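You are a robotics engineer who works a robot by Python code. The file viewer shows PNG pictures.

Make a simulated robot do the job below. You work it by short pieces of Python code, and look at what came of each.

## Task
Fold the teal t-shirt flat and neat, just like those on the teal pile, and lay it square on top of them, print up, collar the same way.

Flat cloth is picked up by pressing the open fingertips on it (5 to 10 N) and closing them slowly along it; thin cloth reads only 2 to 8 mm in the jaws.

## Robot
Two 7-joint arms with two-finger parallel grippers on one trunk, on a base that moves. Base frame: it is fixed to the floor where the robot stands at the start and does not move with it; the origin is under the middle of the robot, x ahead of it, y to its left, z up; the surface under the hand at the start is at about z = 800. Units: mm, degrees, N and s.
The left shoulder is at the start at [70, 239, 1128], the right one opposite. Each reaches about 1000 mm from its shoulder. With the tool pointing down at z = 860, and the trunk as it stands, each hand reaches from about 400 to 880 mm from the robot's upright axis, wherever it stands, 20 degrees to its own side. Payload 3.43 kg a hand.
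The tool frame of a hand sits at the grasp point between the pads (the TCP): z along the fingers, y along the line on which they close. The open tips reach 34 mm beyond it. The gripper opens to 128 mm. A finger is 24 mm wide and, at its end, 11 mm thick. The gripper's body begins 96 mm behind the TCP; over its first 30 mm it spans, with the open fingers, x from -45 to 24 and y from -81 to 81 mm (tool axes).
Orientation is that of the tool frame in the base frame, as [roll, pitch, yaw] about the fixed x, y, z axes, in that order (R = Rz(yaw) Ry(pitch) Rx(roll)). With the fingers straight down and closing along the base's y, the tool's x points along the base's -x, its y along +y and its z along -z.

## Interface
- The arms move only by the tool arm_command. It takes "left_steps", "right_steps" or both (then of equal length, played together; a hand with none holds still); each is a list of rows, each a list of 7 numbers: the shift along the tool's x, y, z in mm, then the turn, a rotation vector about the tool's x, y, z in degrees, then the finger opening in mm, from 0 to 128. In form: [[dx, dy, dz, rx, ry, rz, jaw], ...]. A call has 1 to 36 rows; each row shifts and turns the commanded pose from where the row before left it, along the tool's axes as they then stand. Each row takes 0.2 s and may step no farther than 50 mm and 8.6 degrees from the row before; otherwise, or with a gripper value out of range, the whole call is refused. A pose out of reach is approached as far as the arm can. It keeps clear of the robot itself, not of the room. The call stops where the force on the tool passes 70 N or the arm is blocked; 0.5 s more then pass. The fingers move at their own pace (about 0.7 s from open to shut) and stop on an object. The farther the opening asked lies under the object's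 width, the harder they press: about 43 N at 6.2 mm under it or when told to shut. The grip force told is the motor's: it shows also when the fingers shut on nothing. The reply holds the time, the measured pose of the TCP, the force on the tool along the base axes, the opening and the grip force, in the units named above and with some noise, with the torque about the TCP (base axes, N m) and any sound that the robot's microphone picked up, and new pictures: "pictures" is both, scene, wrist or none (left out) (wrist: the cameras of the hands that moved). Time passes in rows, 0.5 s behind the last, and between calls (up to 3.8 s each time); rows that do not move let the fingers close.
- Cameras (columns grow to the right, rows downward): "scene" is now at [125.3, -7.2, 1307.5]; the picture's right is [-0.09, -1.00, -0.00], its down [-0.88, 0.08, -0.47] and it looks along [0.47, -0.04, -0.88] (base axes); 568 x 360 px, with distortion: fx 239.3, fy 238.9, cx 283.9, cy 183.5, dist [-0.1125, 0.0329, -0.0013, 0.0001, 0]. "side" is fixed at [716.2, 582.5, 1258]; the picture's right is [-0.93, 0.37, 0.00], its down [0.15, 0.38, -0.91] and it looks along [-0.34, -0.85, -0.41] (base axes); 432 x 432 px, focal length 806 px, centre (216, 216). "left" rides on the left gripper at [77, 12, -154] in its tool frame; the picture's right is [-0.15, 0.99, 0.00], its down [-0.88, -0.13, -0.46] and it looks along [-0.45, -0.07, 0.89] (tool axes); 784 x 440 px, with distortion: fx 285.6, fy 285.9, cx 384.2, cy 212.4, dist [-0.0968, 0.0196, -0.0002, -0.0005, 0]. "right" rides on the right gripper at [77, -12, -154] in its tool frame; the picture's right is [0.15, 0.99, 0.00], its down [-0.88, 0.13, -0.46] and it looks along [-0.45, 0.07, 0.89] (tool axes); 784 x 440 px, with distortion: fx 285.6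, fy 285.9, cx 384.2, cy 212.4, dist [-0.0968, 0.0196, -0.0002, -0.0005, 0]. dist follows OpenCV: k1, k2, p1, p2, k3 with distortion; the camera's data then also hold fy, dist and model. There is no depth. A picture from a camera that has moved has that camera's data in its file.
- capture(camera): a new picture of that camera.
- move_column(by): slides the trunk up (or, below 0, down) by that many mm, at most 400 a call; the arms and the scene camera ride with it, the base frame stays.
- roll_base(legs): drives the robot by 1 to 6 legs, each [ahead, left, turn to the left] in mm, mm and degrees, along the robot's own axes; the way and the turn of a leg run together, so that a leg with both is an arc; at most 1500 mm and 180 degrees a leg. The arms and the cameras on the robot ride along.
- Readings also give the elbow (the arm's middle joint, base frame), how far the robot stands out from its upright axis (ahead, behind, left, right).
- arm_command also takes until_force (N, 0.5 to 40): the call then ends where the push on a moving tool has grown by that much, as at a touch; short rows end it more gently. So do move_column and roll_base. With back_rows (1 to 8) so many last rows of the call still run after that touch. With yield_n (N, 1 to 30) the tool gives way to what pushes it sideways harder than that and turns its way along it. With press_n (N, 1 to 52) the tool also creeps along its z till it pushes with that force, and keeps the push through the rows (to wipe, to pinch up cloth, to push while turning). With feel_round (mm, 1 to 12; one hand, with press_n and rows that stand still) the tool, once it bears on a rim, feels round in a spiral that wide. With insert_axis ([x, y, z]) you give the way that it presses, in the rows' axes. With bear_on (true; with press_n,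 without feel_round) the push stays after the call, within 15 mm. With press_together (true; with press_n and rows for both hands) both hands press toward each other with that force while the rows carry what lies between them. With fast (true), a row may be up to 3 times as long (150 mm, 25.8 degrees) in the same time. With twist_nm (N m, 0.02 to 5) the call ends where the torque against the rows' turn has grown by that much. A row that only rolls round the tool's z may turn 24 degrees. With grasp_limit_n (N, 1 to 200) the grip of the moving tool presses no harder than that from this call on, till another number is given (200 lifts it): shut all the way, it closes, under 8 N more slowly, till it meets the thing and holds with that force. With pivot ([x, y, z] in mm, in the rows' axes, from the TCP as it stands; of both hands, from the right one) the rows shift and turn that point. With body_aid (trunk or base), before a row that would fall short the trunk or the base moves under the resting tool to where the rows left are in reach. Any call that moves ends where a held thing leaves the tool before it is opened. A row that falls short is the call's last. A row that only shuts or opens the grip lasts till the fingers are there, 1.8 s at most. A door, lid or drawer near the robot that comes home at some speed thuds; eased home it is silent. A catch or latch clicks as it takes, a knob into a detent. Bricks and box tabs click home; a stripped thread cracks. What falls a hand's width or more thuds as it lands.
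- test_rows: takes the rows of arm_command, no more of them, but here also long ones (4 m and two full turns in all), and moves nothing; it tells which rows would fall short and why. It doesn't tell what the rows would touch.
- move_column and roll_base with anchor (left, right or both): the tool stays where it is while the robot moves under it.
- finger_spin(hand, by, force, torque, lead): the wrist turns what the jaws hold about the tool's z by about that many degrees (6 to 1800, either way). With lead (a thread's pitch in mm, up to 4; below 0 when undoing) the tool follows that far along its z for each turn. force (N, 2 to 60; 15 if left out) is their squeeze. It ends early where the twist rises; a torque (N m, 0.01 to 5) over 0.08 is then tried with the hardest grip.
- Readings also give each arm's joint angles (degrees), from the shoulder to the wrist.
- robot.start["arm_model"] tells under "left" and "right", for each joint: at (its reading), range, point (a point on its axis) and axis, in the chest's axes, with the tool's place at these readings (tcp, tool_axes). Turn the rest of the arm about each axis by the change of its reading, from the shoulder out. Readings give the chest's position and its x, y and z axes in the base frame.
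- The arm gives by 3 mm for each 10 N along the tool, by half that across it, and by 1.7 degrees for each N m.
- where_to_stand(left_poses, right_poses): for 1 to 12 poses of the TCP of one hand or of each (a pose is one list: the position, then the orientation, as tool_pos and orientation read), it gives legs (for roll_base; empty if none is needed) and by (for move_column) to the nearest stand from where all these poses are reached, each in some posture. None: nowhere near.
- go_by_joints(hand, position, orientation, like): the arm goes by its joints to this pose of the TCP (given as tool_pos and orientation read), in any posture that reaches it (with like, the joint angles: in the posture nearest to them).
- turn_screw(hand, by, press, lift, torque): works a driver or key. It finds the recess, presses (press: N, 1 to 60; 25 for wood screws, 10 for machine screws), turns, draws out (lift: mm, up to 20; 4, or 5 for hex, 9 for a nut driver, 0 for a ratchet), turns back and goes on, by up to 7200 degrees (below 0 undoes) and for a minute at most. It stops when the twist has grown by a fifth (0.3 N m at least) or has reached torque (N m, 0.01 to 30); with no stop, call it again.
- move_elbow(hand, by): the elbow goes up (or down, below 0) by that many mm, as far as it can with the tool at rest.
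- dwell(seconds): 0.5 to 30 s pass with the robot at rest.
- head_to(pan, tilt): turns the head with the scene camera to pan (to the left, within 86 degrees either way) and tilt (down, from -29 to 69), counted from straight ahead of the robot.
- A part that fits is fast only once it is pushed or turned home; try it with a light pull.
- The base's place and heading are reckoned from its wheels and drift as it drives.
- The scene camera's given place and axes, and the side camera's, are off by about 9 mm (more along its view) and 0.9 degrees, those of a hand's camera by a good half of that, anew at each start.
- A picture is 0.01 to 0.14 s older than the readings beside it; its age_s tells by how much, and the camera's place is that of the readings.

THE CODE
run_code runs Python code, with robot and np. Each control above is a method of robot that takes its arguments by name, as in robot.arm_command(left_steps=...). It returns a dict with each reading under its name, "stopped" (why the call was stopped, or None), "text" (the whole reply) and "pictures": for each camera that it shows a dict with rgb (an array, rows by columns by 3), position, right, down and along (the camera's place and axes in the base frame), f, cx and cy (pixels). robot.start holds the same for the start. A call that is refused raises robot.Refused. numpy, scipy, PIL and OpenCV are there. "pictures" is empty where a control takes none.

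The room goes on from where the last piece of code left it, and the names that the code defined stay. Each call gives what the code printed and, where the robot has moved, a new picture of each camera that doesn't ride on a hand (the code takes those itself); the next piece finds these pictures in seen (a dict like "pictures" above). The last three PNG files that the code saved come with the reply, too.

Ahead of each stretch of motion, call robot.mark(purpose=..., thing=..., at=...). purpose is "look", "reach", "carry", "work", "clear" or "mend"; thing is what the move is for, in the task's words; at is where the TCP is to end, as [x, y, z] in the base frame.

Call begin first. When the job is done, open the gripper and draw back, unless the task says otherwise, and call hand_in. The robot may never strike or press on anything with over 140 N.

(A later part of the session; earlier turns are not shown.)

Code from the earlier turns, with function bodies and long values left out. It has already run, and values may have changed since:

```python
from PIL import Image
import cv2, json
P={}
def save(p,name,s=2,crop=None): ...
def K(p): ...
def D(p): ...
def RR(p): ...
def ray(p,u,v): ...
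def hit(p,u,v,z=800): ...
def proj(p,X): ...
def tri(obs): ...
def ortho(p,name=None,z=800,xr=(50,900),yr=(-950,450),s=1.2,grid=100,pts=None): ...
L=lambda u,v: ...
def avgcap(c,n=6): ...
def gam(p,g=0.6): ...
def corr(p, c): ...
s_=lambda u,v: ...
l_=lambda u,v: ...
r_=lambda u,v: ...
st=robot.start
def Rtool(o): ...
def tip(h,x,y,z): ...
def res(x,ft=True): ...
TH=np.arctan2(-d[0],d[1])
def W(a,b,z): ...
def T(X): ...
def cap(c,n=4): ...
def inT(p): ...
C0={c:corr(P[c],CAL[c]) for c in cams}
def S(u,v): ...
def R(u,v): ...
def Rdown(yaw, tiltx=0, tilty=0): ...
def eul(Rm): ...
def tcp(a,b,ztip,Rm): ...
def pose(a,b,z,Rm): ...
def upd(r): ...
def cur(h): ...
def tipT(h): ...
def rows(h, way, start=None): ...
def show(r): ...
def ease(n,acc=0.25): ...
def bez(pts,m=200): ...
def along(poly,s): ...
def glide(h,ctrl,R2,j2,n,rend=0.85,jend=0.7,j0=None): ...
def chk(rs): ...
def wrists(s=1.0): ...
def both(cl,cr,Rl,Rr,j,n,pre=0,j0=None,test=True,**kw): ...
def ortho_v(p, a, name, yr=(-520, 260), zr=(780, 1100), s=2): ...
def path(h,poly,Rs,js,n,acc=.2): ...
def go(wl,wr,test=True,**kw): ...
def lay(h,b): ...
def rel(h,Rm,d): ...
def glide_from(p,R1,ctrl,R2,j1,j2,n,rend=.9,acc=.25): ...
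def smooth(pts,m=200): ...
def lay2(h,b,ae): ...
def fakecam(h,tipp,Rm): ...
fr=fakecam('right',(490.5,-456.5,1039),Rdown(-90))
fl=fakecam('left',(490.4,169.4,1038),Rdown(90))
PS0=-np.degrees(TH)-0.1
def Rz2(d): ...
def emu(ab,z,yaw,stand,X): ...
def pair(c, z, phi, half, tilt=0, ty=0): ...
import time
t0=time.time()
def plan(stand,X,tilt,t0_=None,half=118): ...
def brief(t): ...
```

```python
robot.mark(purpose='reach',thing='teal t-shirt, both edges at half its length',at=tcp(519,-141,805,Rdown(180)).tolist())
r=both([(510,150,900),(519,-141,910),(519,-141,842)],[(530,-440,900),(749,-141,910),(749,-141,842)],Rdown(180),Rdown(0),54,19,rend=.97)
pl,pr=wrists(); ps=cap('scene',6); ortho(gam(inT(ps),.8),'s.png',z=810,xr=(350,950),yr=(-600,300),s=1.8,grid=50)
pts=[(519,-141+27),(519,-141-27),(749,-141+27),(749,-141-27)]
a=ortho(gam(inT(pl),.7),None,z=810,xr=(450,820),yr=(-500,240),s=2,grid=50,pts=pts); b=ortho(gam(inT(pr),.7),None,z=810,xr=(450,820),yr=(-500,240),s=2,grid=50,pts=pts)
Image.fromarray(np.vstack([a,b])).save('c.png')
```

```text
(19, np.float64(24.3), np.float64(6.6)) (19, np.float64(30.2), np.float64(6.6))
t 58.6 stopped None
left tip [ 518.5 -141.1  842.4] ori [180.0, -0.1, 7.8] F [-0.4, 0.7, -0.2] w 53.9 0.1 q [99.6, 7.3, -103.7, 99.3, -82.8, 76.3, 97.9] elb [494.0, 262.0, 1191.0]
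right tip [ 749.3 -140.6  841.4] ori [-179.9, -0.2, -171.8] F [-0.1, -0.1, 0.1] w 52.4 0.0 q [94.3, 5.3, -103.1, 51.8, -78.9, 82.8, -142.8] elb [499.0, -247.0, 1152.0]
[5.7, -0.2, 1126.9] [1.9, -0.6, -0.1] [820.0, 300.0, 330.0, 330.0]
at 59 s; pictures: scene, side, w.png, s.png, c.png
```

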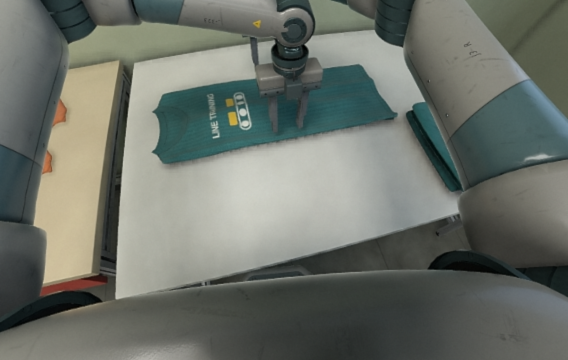

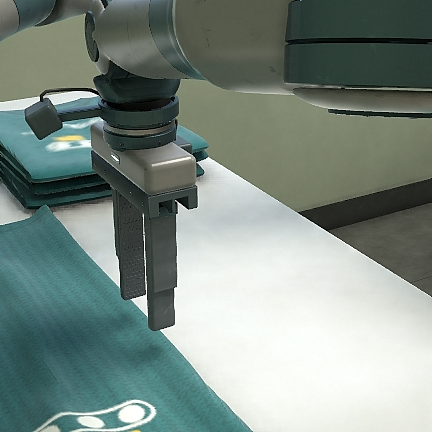

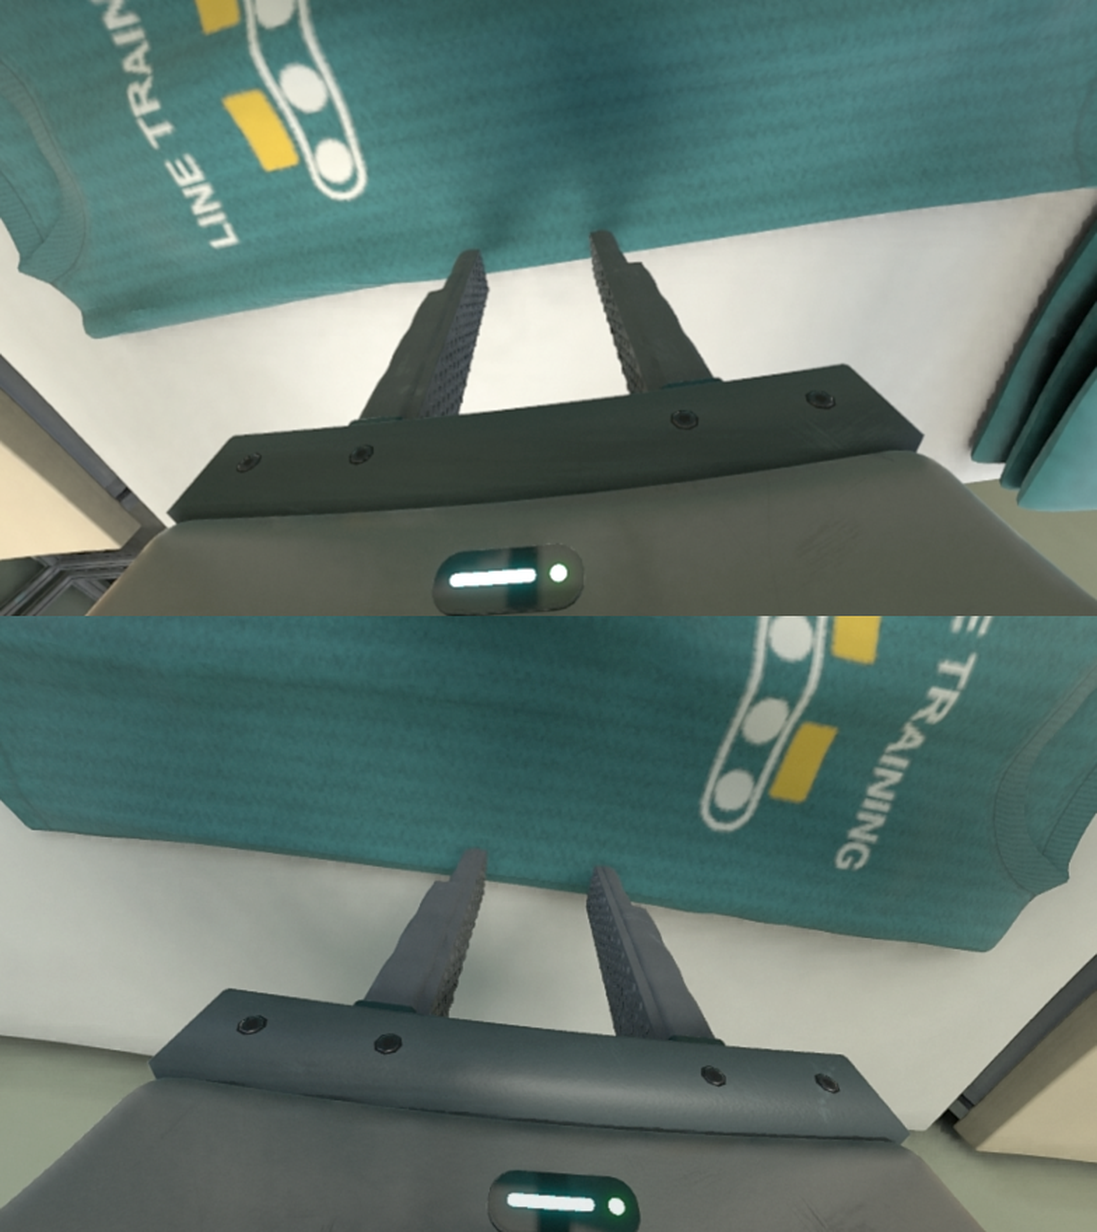

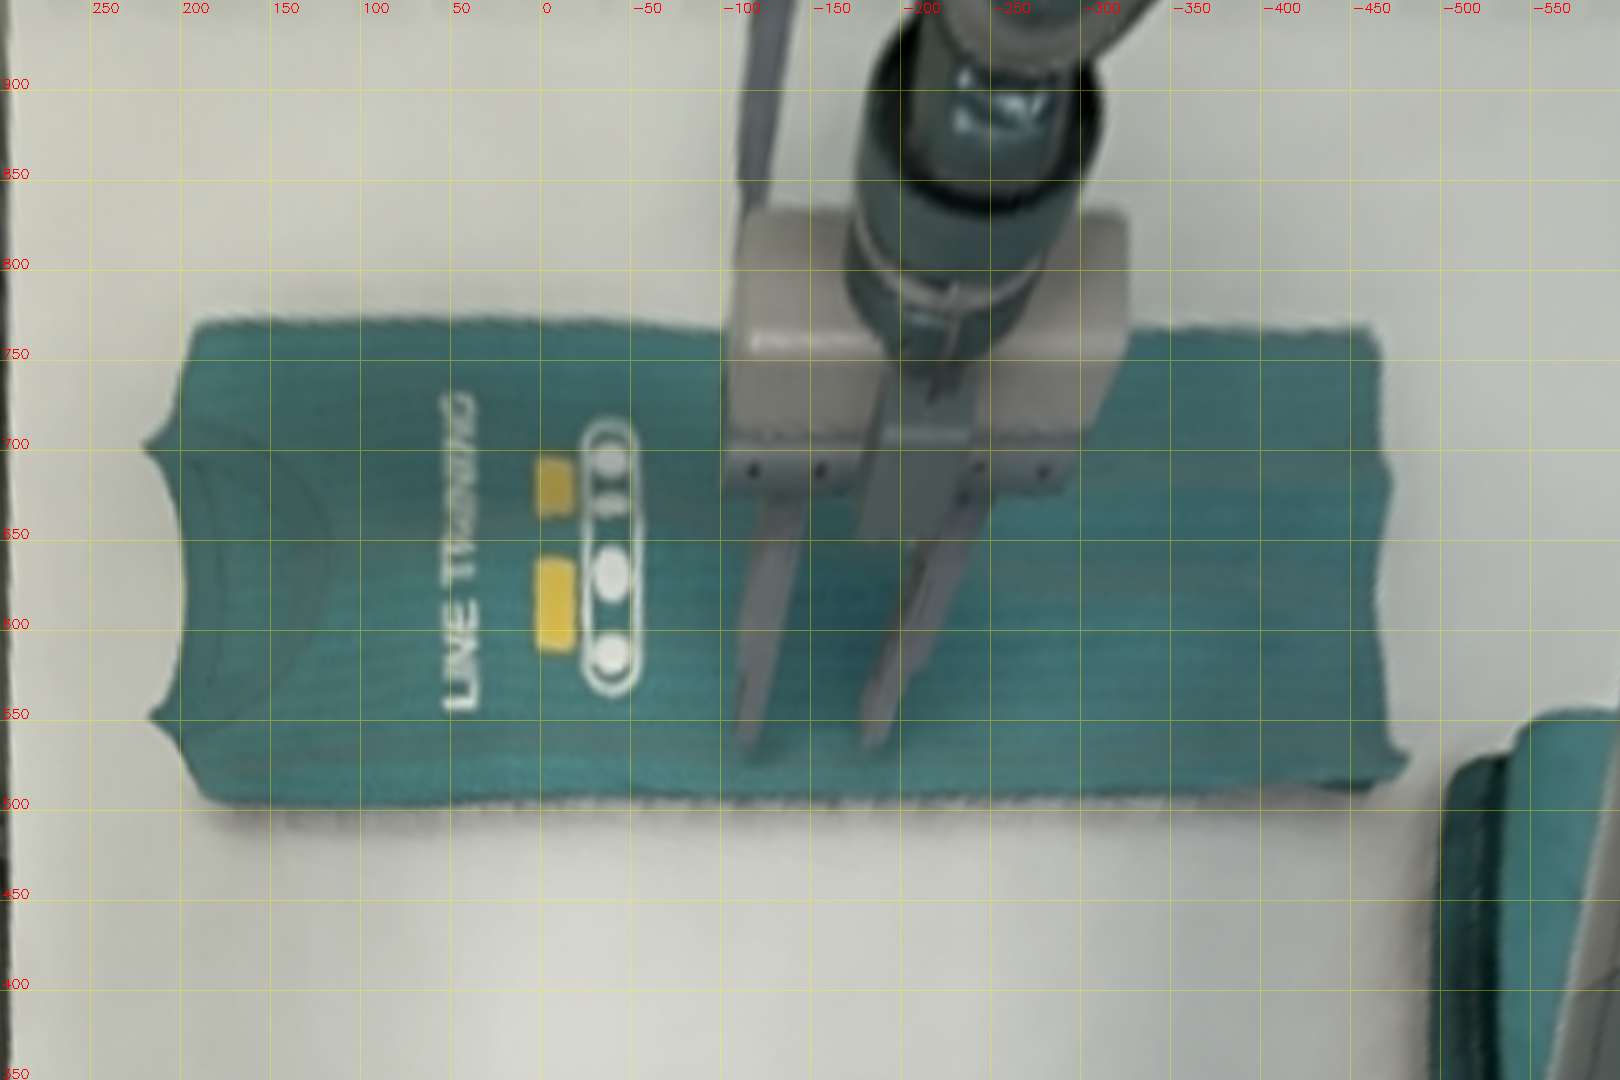

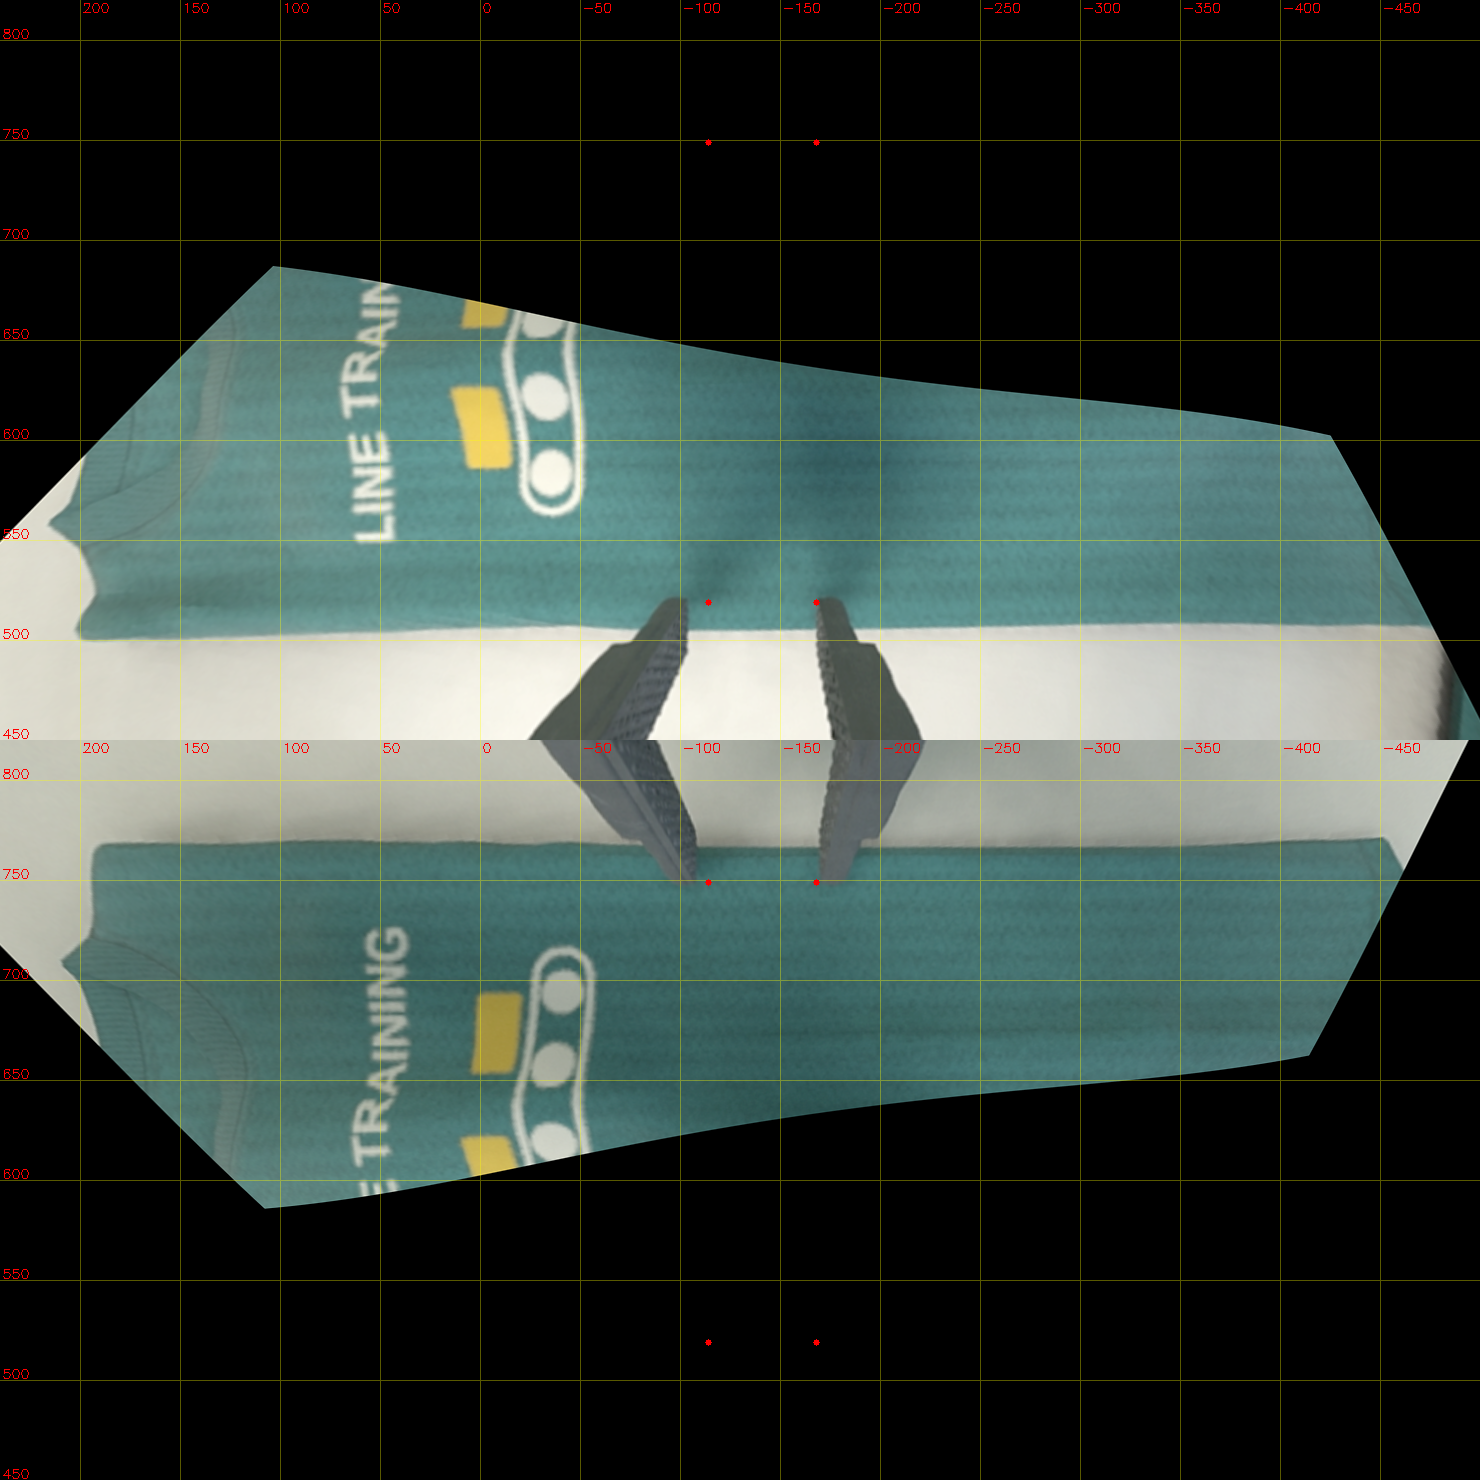

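```python
r=both([(521,-140,813)],[(752,-140,813)],Rdown(180),Rdown(0),54,3,j0=54)
robot.mark(purpose='work',thing='teal t-shirt, pinch the half-length line',at=tcp(521,-140,804,Rdown(180)).tolist())
z=[[0,0,0,0,0,0,54]]*7+[[0,0,0,0,0,0,j] for j in (47,40,33,26,19,12,0)]
r=upd(robot.arm_command(left_steps=z,right_steps=z,press_n=8)); show(r)
pl,pr=wrists(); ps=cap('scene',6); ortho(gam(inT(ps),.8),'s.png',z=810,xr=(350,950),yr=(-600,300),s=1.8,grid=50)
```

```text
(3, np.float64(13.1), np.float64(0.2)) (3, np.float64(12.7), np.float64(0.1))
t 60.3 stopped None
left tip [ 520.9 -140.3  812.9] ori [180.0, -0.1, 8.3] F [-0.5, 0.4, 0.5] w 53.9 0.1 q [97.7, 6.9, -106.1, 98.6, -84.8, 73.9, 98.3] elb [496.0, 260.0, 1176.0]
right tip [ 751.9 -140.5  813.4] ori [-179.9, -0.2, -171.9] F [-0.1, -0.3, 0.5] w 52.4 0.1 q [92.0, 4.6, -103.6, 50.3, -79.9, 81.0, -143.5] elb [500.0, -242.0, 1135.0]
[5.8, -0.2, 1127.1] [1.9, -0.6, -0.1] [820.0, 300.0, 320.0, 330.0]
t 69.2 stopped None
left tip [ 520.8 -140.7  804.2] ori [179.7, -0.1, 8.5] F [-0.2, 1.7, 8.6] w 7.1 18.9 q [96.7, 6.9, -106.4, 98.3, -85.8, 73.4, 98.4] elb [497.0, 260.0, 1169.0]
right tip [ 751.5 -140.4  804.8] ori [-179.8, 0.3, -171.8] F [-1.2, -0.7, 8.2] w 7.8 30.1 q [91.2, 4.7, -103.7, 50.4, -80.7, 80.1, -143.3] elb [500.0, -243.0, 1129.0]
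[3.9, 0.0, 1127.2] [1.9, -0.6, -0.1] [820.0, 300.0, 320.0, 330.0]
at 69 s; pictures: scene, side, w.png, s.png
```

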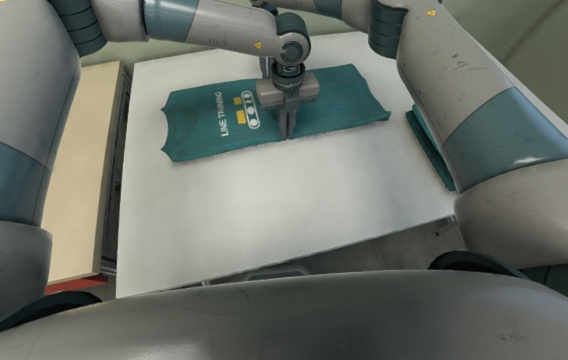

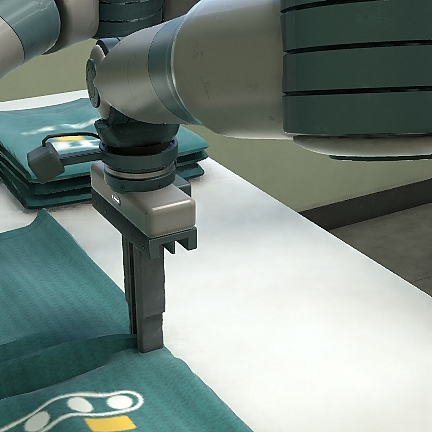

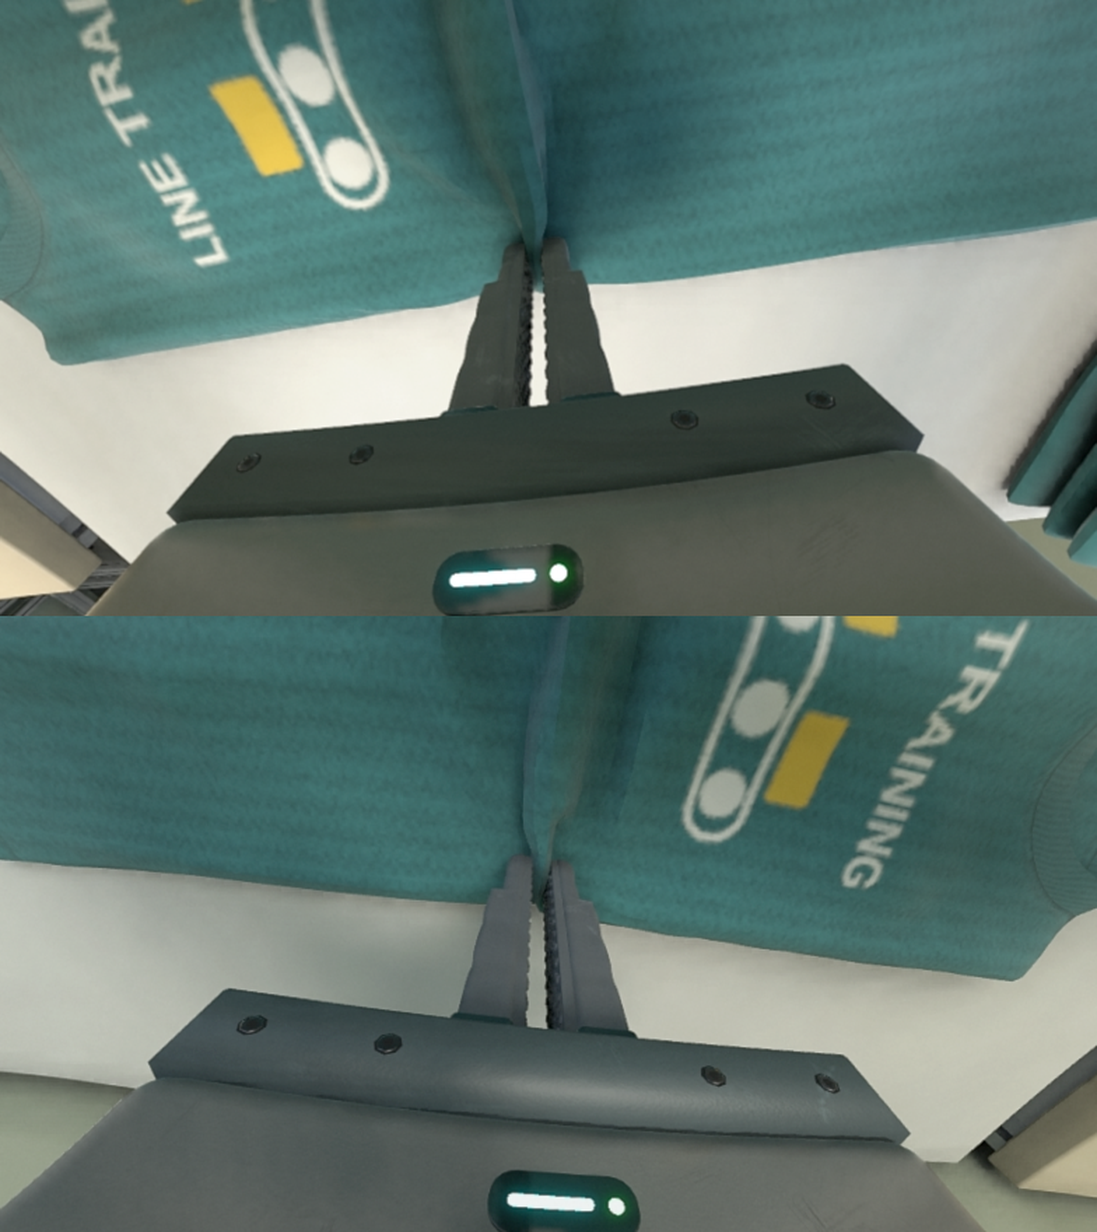

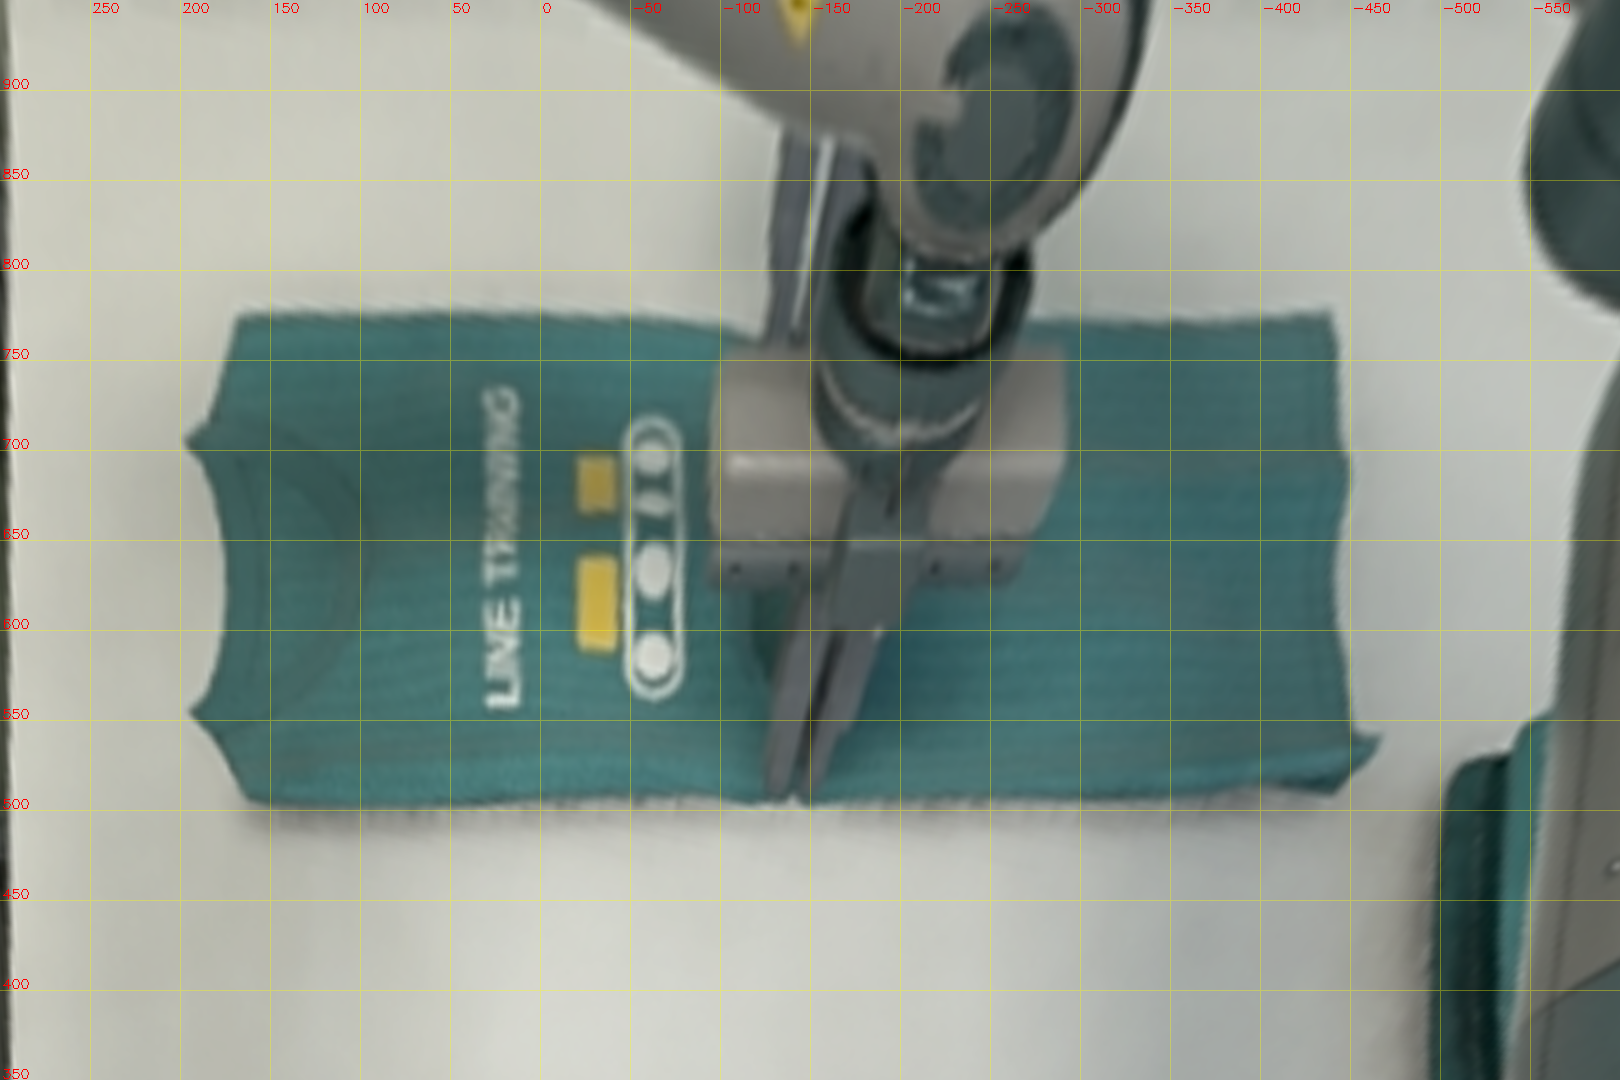

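```python
robot.mark(purpose='work',thing='teal t-shirt, fold in half by lifting its middle',at=tcp(518,-140,1175,Rdown(180)).tolist())
r=both([(520,-140,860),(518,-140,900),(518,-140,1028)],[(752,-140,860),(754,-140,900),(754,-140,1028)],Rdown(180),Rdown(0),0,16,pre=1,j0=0)
pl,pr=wrists(); ps=cap('scene',4); save(gam(ps,.7),'s.png',3,(60,0,508,260))
```

```text
(17, np.float64(18.7), np.float64(0.0)) (17, np.float64(18.6), np.float64(0.0))
t 73.0 stopped None
left tip [ 518.1 -139.9 1024.4] ori [-179.9, 0.0, 8.0] F [0.1, 0.2, -0.8] w 7.1 18.2 q [112.7, 8.1, -93.0, 93.8, -67.8, 89.0, 92.9] elb [466.0, 267.0, 1292.0]
right tip [ 754.8 -140.7 1024.4] ori [179.9, -0.2, -171.8] F [-0.5, 0.0, -0.5] w 7.8 30.9 q [106.1, 1.1, -97.1, 39.8, -74.4, 98.0, -149.4] elb [483.0, -215.0, 1243.0]
[5.7, -0.1, 1127.1] [1.9, -0.6, -0.1] [820.0, 300.0, 330.0, 300.0]
at 73 s; pictures: scene, side, w.png, s.png
```

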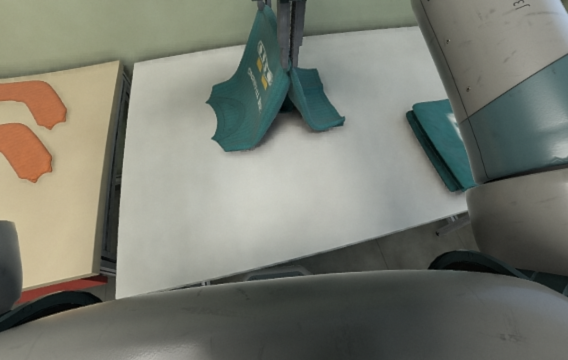

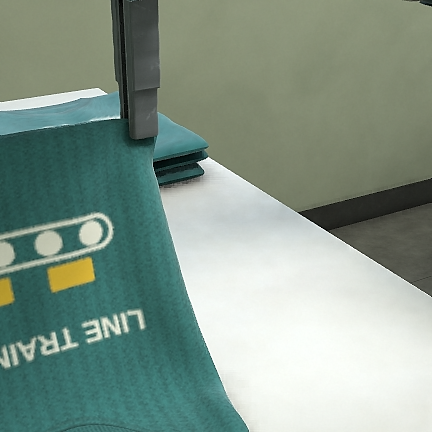

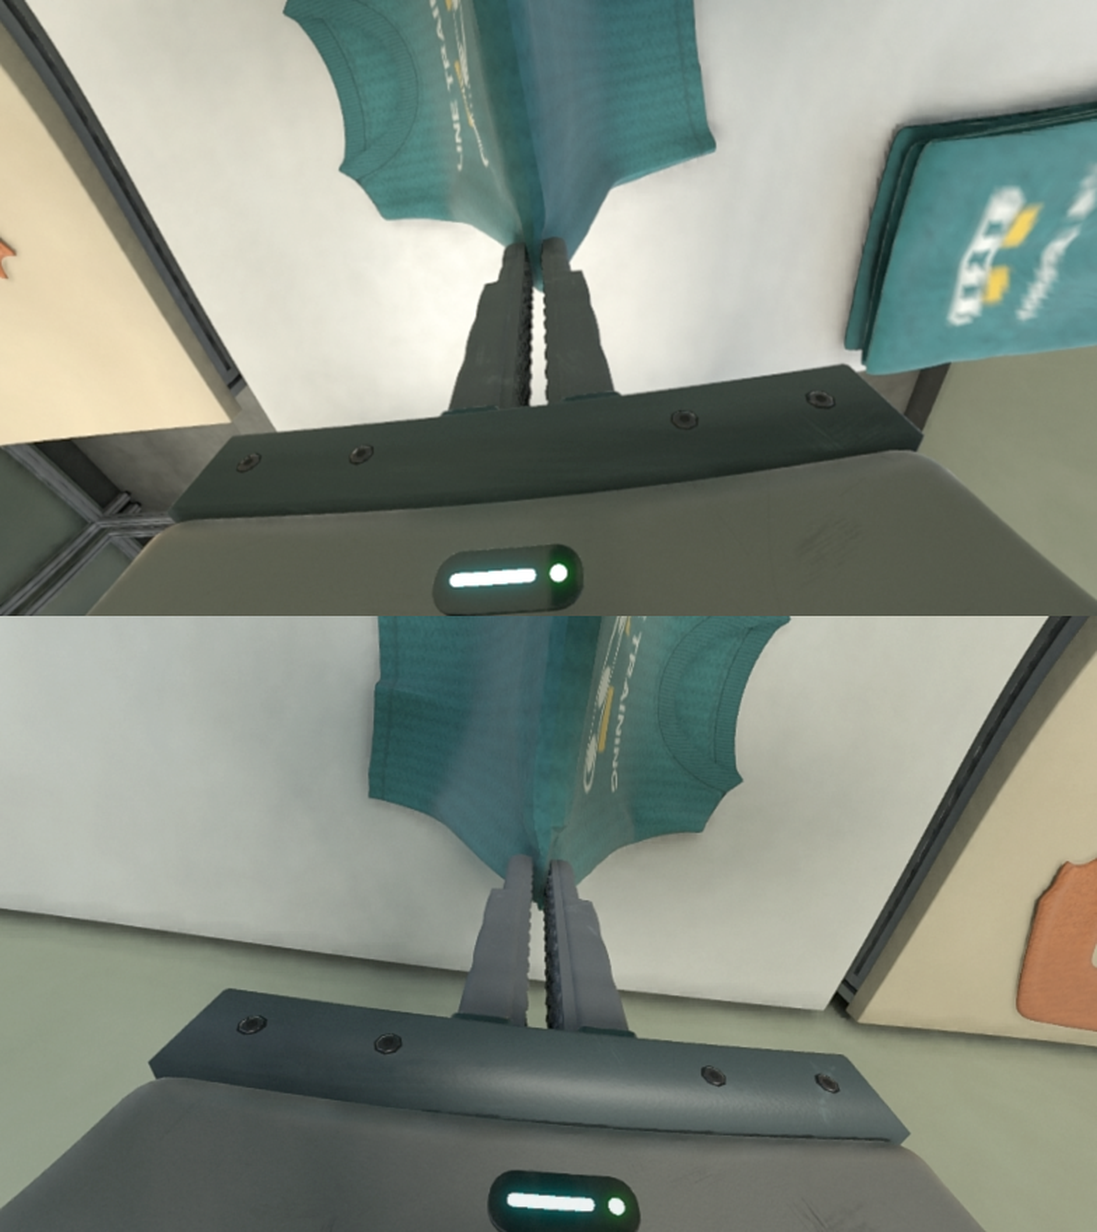

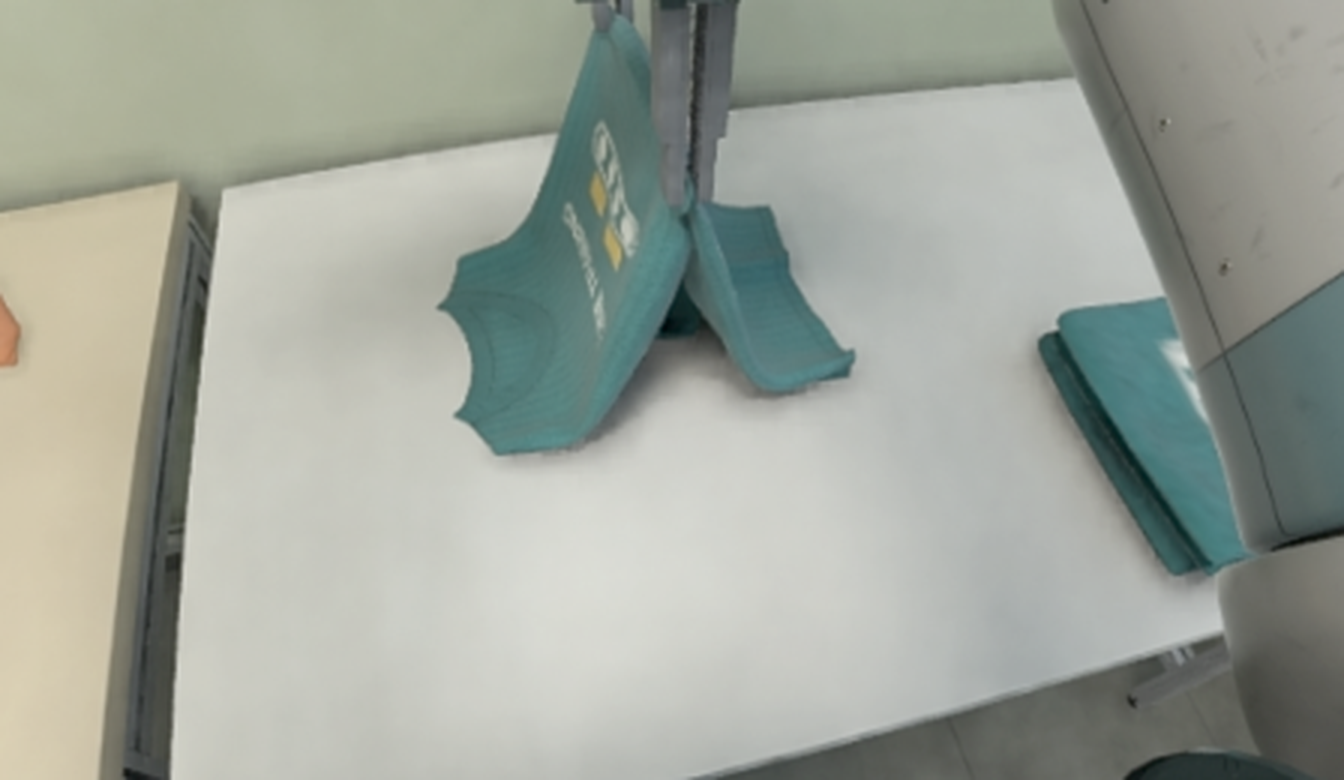

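```python
r=upd(robot.move_column(by=160)); show(r)
pl,pr=wrists(); ps=cap('scene',4); save(gam(ps,.7),'s.png',3,(60,0,508,260)); pd=cap('side'); save(gam(pd,.7),'d.png',2)
```

```text
t 75.9 stopped None
left tip [ 518.9 -140.  1184.5] ori [-179.9, 0.0, 8.0] F [0.8, 0.6, -0.8] w 7.1 18.2 q [113.5, 8.1, -93.8, 93.8, -67.2, 88.3, 92.7] elb [464.0, 267.0, 1455.0]
right tip [ 755.2 -141.1 1183.8] ori [179.9, -0.3, -171.9] F [-0.9, 0.3, -0.6] w 7.8 30.5 q [106.6, 1.2, -98.3, 40.2, -73.3, 97.5, -149.3] elb [483.0, -216.0, 1405.0]
[7.0, -0.1, 1286.4] [1.9, -0.6, -0.1] [820.0, 300.0, 330.0, 300.0]
at 77 s; pictures: scene, side, w.png, s.png, d.png
```

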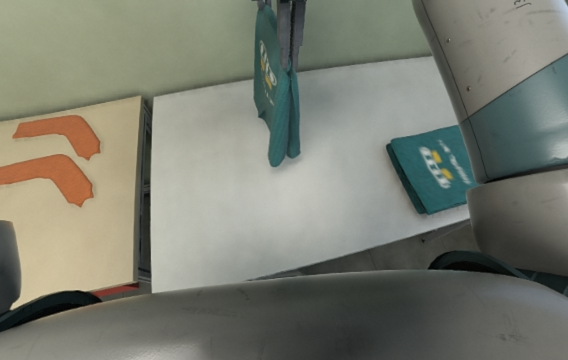

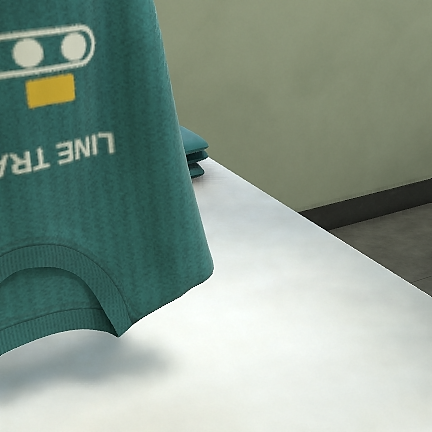

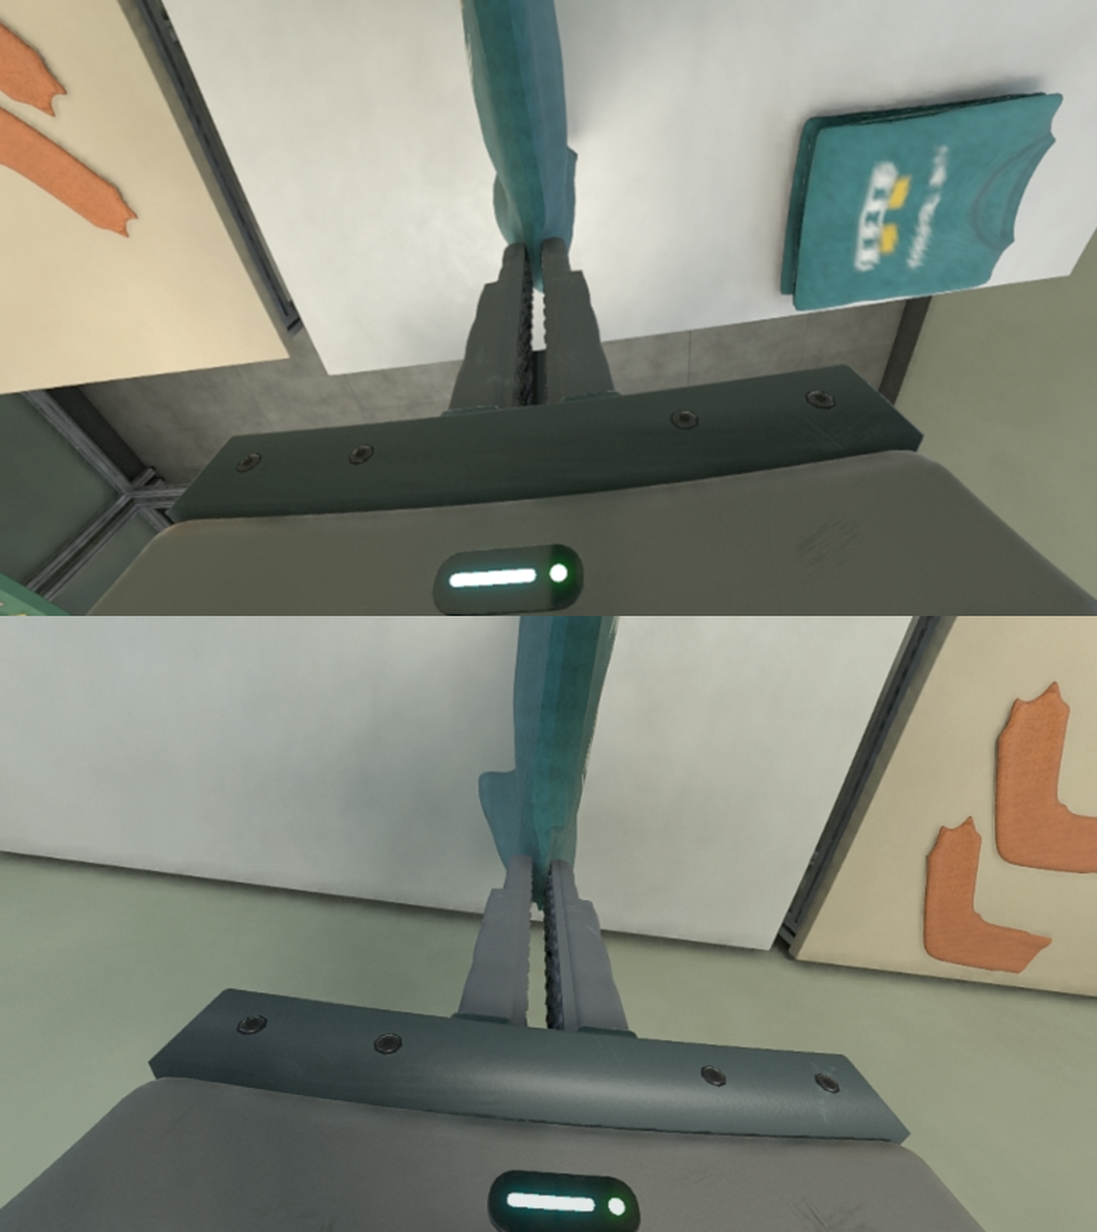

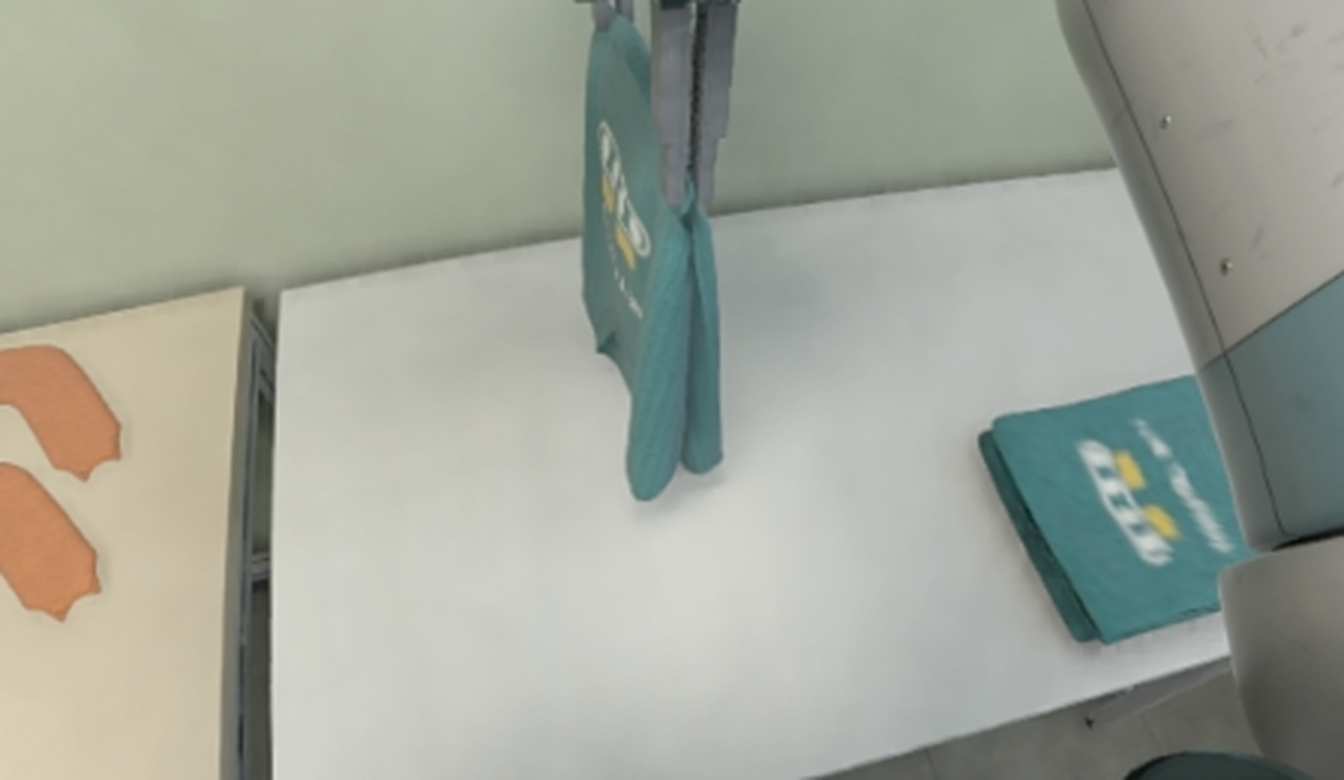

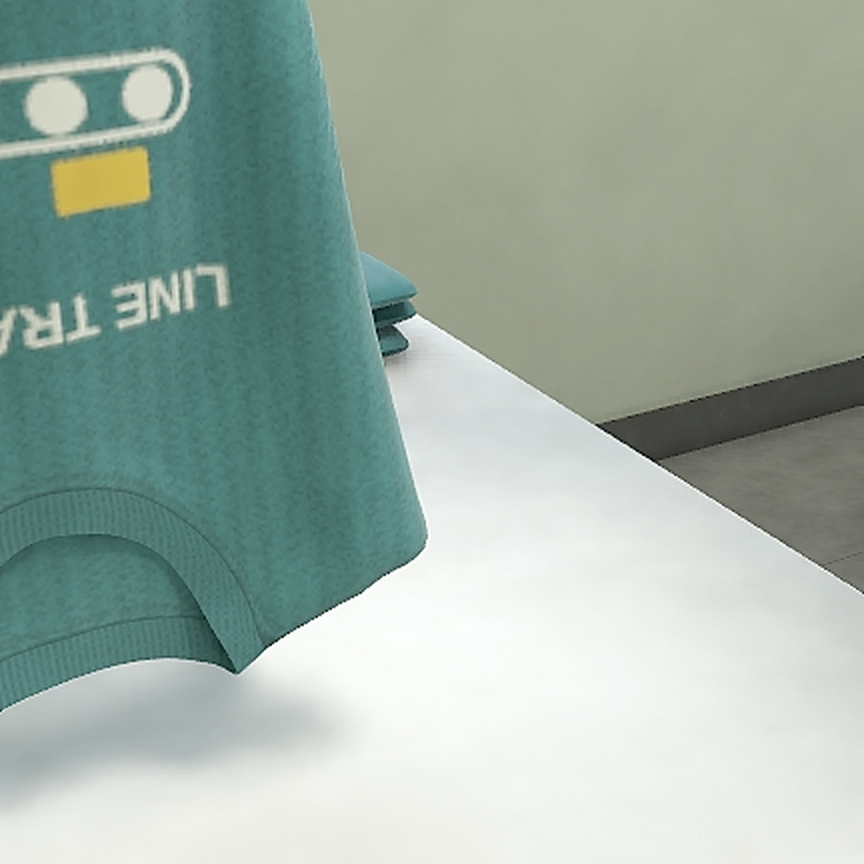

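```python
def ortho_b(p,b,name,xr=(430,830),zr=(780,1230),s=2):
    q=inT(p); xs=np.arange(xr[0],xr[1],1/s); zs=np.arange(zr[1],zr[0],-1/s); X_,Z=np.meshgrid(xs,zs)
    uv=proj(q,np.stack([X_.ravel(),np.full(X_.size,b),Z.ravel()],1)).astype(np.float32)
    im=cv2.remap(gam(q,.7)['rgb'],uv[:,0].reshape(X_.shape),uv[:,1].reshape(X_.shape),cv2.INTER_CUBIC)
    for z in range(800,zr[1],50): cv2.line(im,(0,int((zr[1]-z)*s)),(im.shape[1],int((zr[1]-z)*s)),(255,255,0),1); cv2.putText(im,str(z),(2,int((zr[1]-z)*s)-2),0,.45,(255,0,0),1)
    for x_ in range(int(np.ceil(xr[0]/50))*50,xr[1],50): cv2.line(im,(int((x_-xr[0])*s),0),(int((x_-xr[0])*s),im.shape[0]),(255,255,0),1); cv2.putText(im,str(x_),(int((x_-xr[0])*s)+2,12),0,.45,(255,0,0),1)
    if name: Image.fromarray(im).save(name)
    return im
ortho_b(pd,-115,'a.png')
def Sx(u,v): return (ps,(u+.5)/3-.5+60,(v+.5)/3-.5)
def Dx(u,v): return (pd,(u+.5)/2-.5,(v+.5)/2-.5)
for n,o in dict(corner=[Sx(636,490),Dx(428,545)],c1=[Sx(637,238),Dx(148,93)],yel=[Sx(625,245),Dx(101,183)]).items():
    X,e=tri(o); print(n,T(X),e)
pl=cap('left',8); PL1=pl
a=ortho(gam(inT(pl),.8),None,z=855,xr=(200,620),yr=(-920,-420),s=1.6,grid=50); b=ortho(gam(inT(C0['right']),.8),None,z=855,xr=(200,620),yr=(-920,-420),s=1.6,grid=50)
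c=ortho(gam(inT(C0['scene']),.8),None,z=855,xr=(200,620),yr=(-920,-420),s=1.6,grid=50); d=ortho(gam(inT(ps),.8),None,z=855,xr=(200,620),yr=(-920,-420),s=1.6,grid=50)
Image.fromarray(np.vstack([np.hstack([a,b]),np.hstack([c,d])])).save('b.png')
ortho(gam(inT(pl),.8),'c.png',z=802,xr=(100,1000),yr=(-1150,400),s=1,grid=50)
```

```text
corner [479.8 -87.5 903.1] [4.7, 4.7]
c1 [ 579.5 -119.2 1110.2] [1.5, 1.5]
yel [ 604.9 -113.4 1081.6] [1.0, 1.0]
at 78 s; pictures: a.png, b.png, c.png
```

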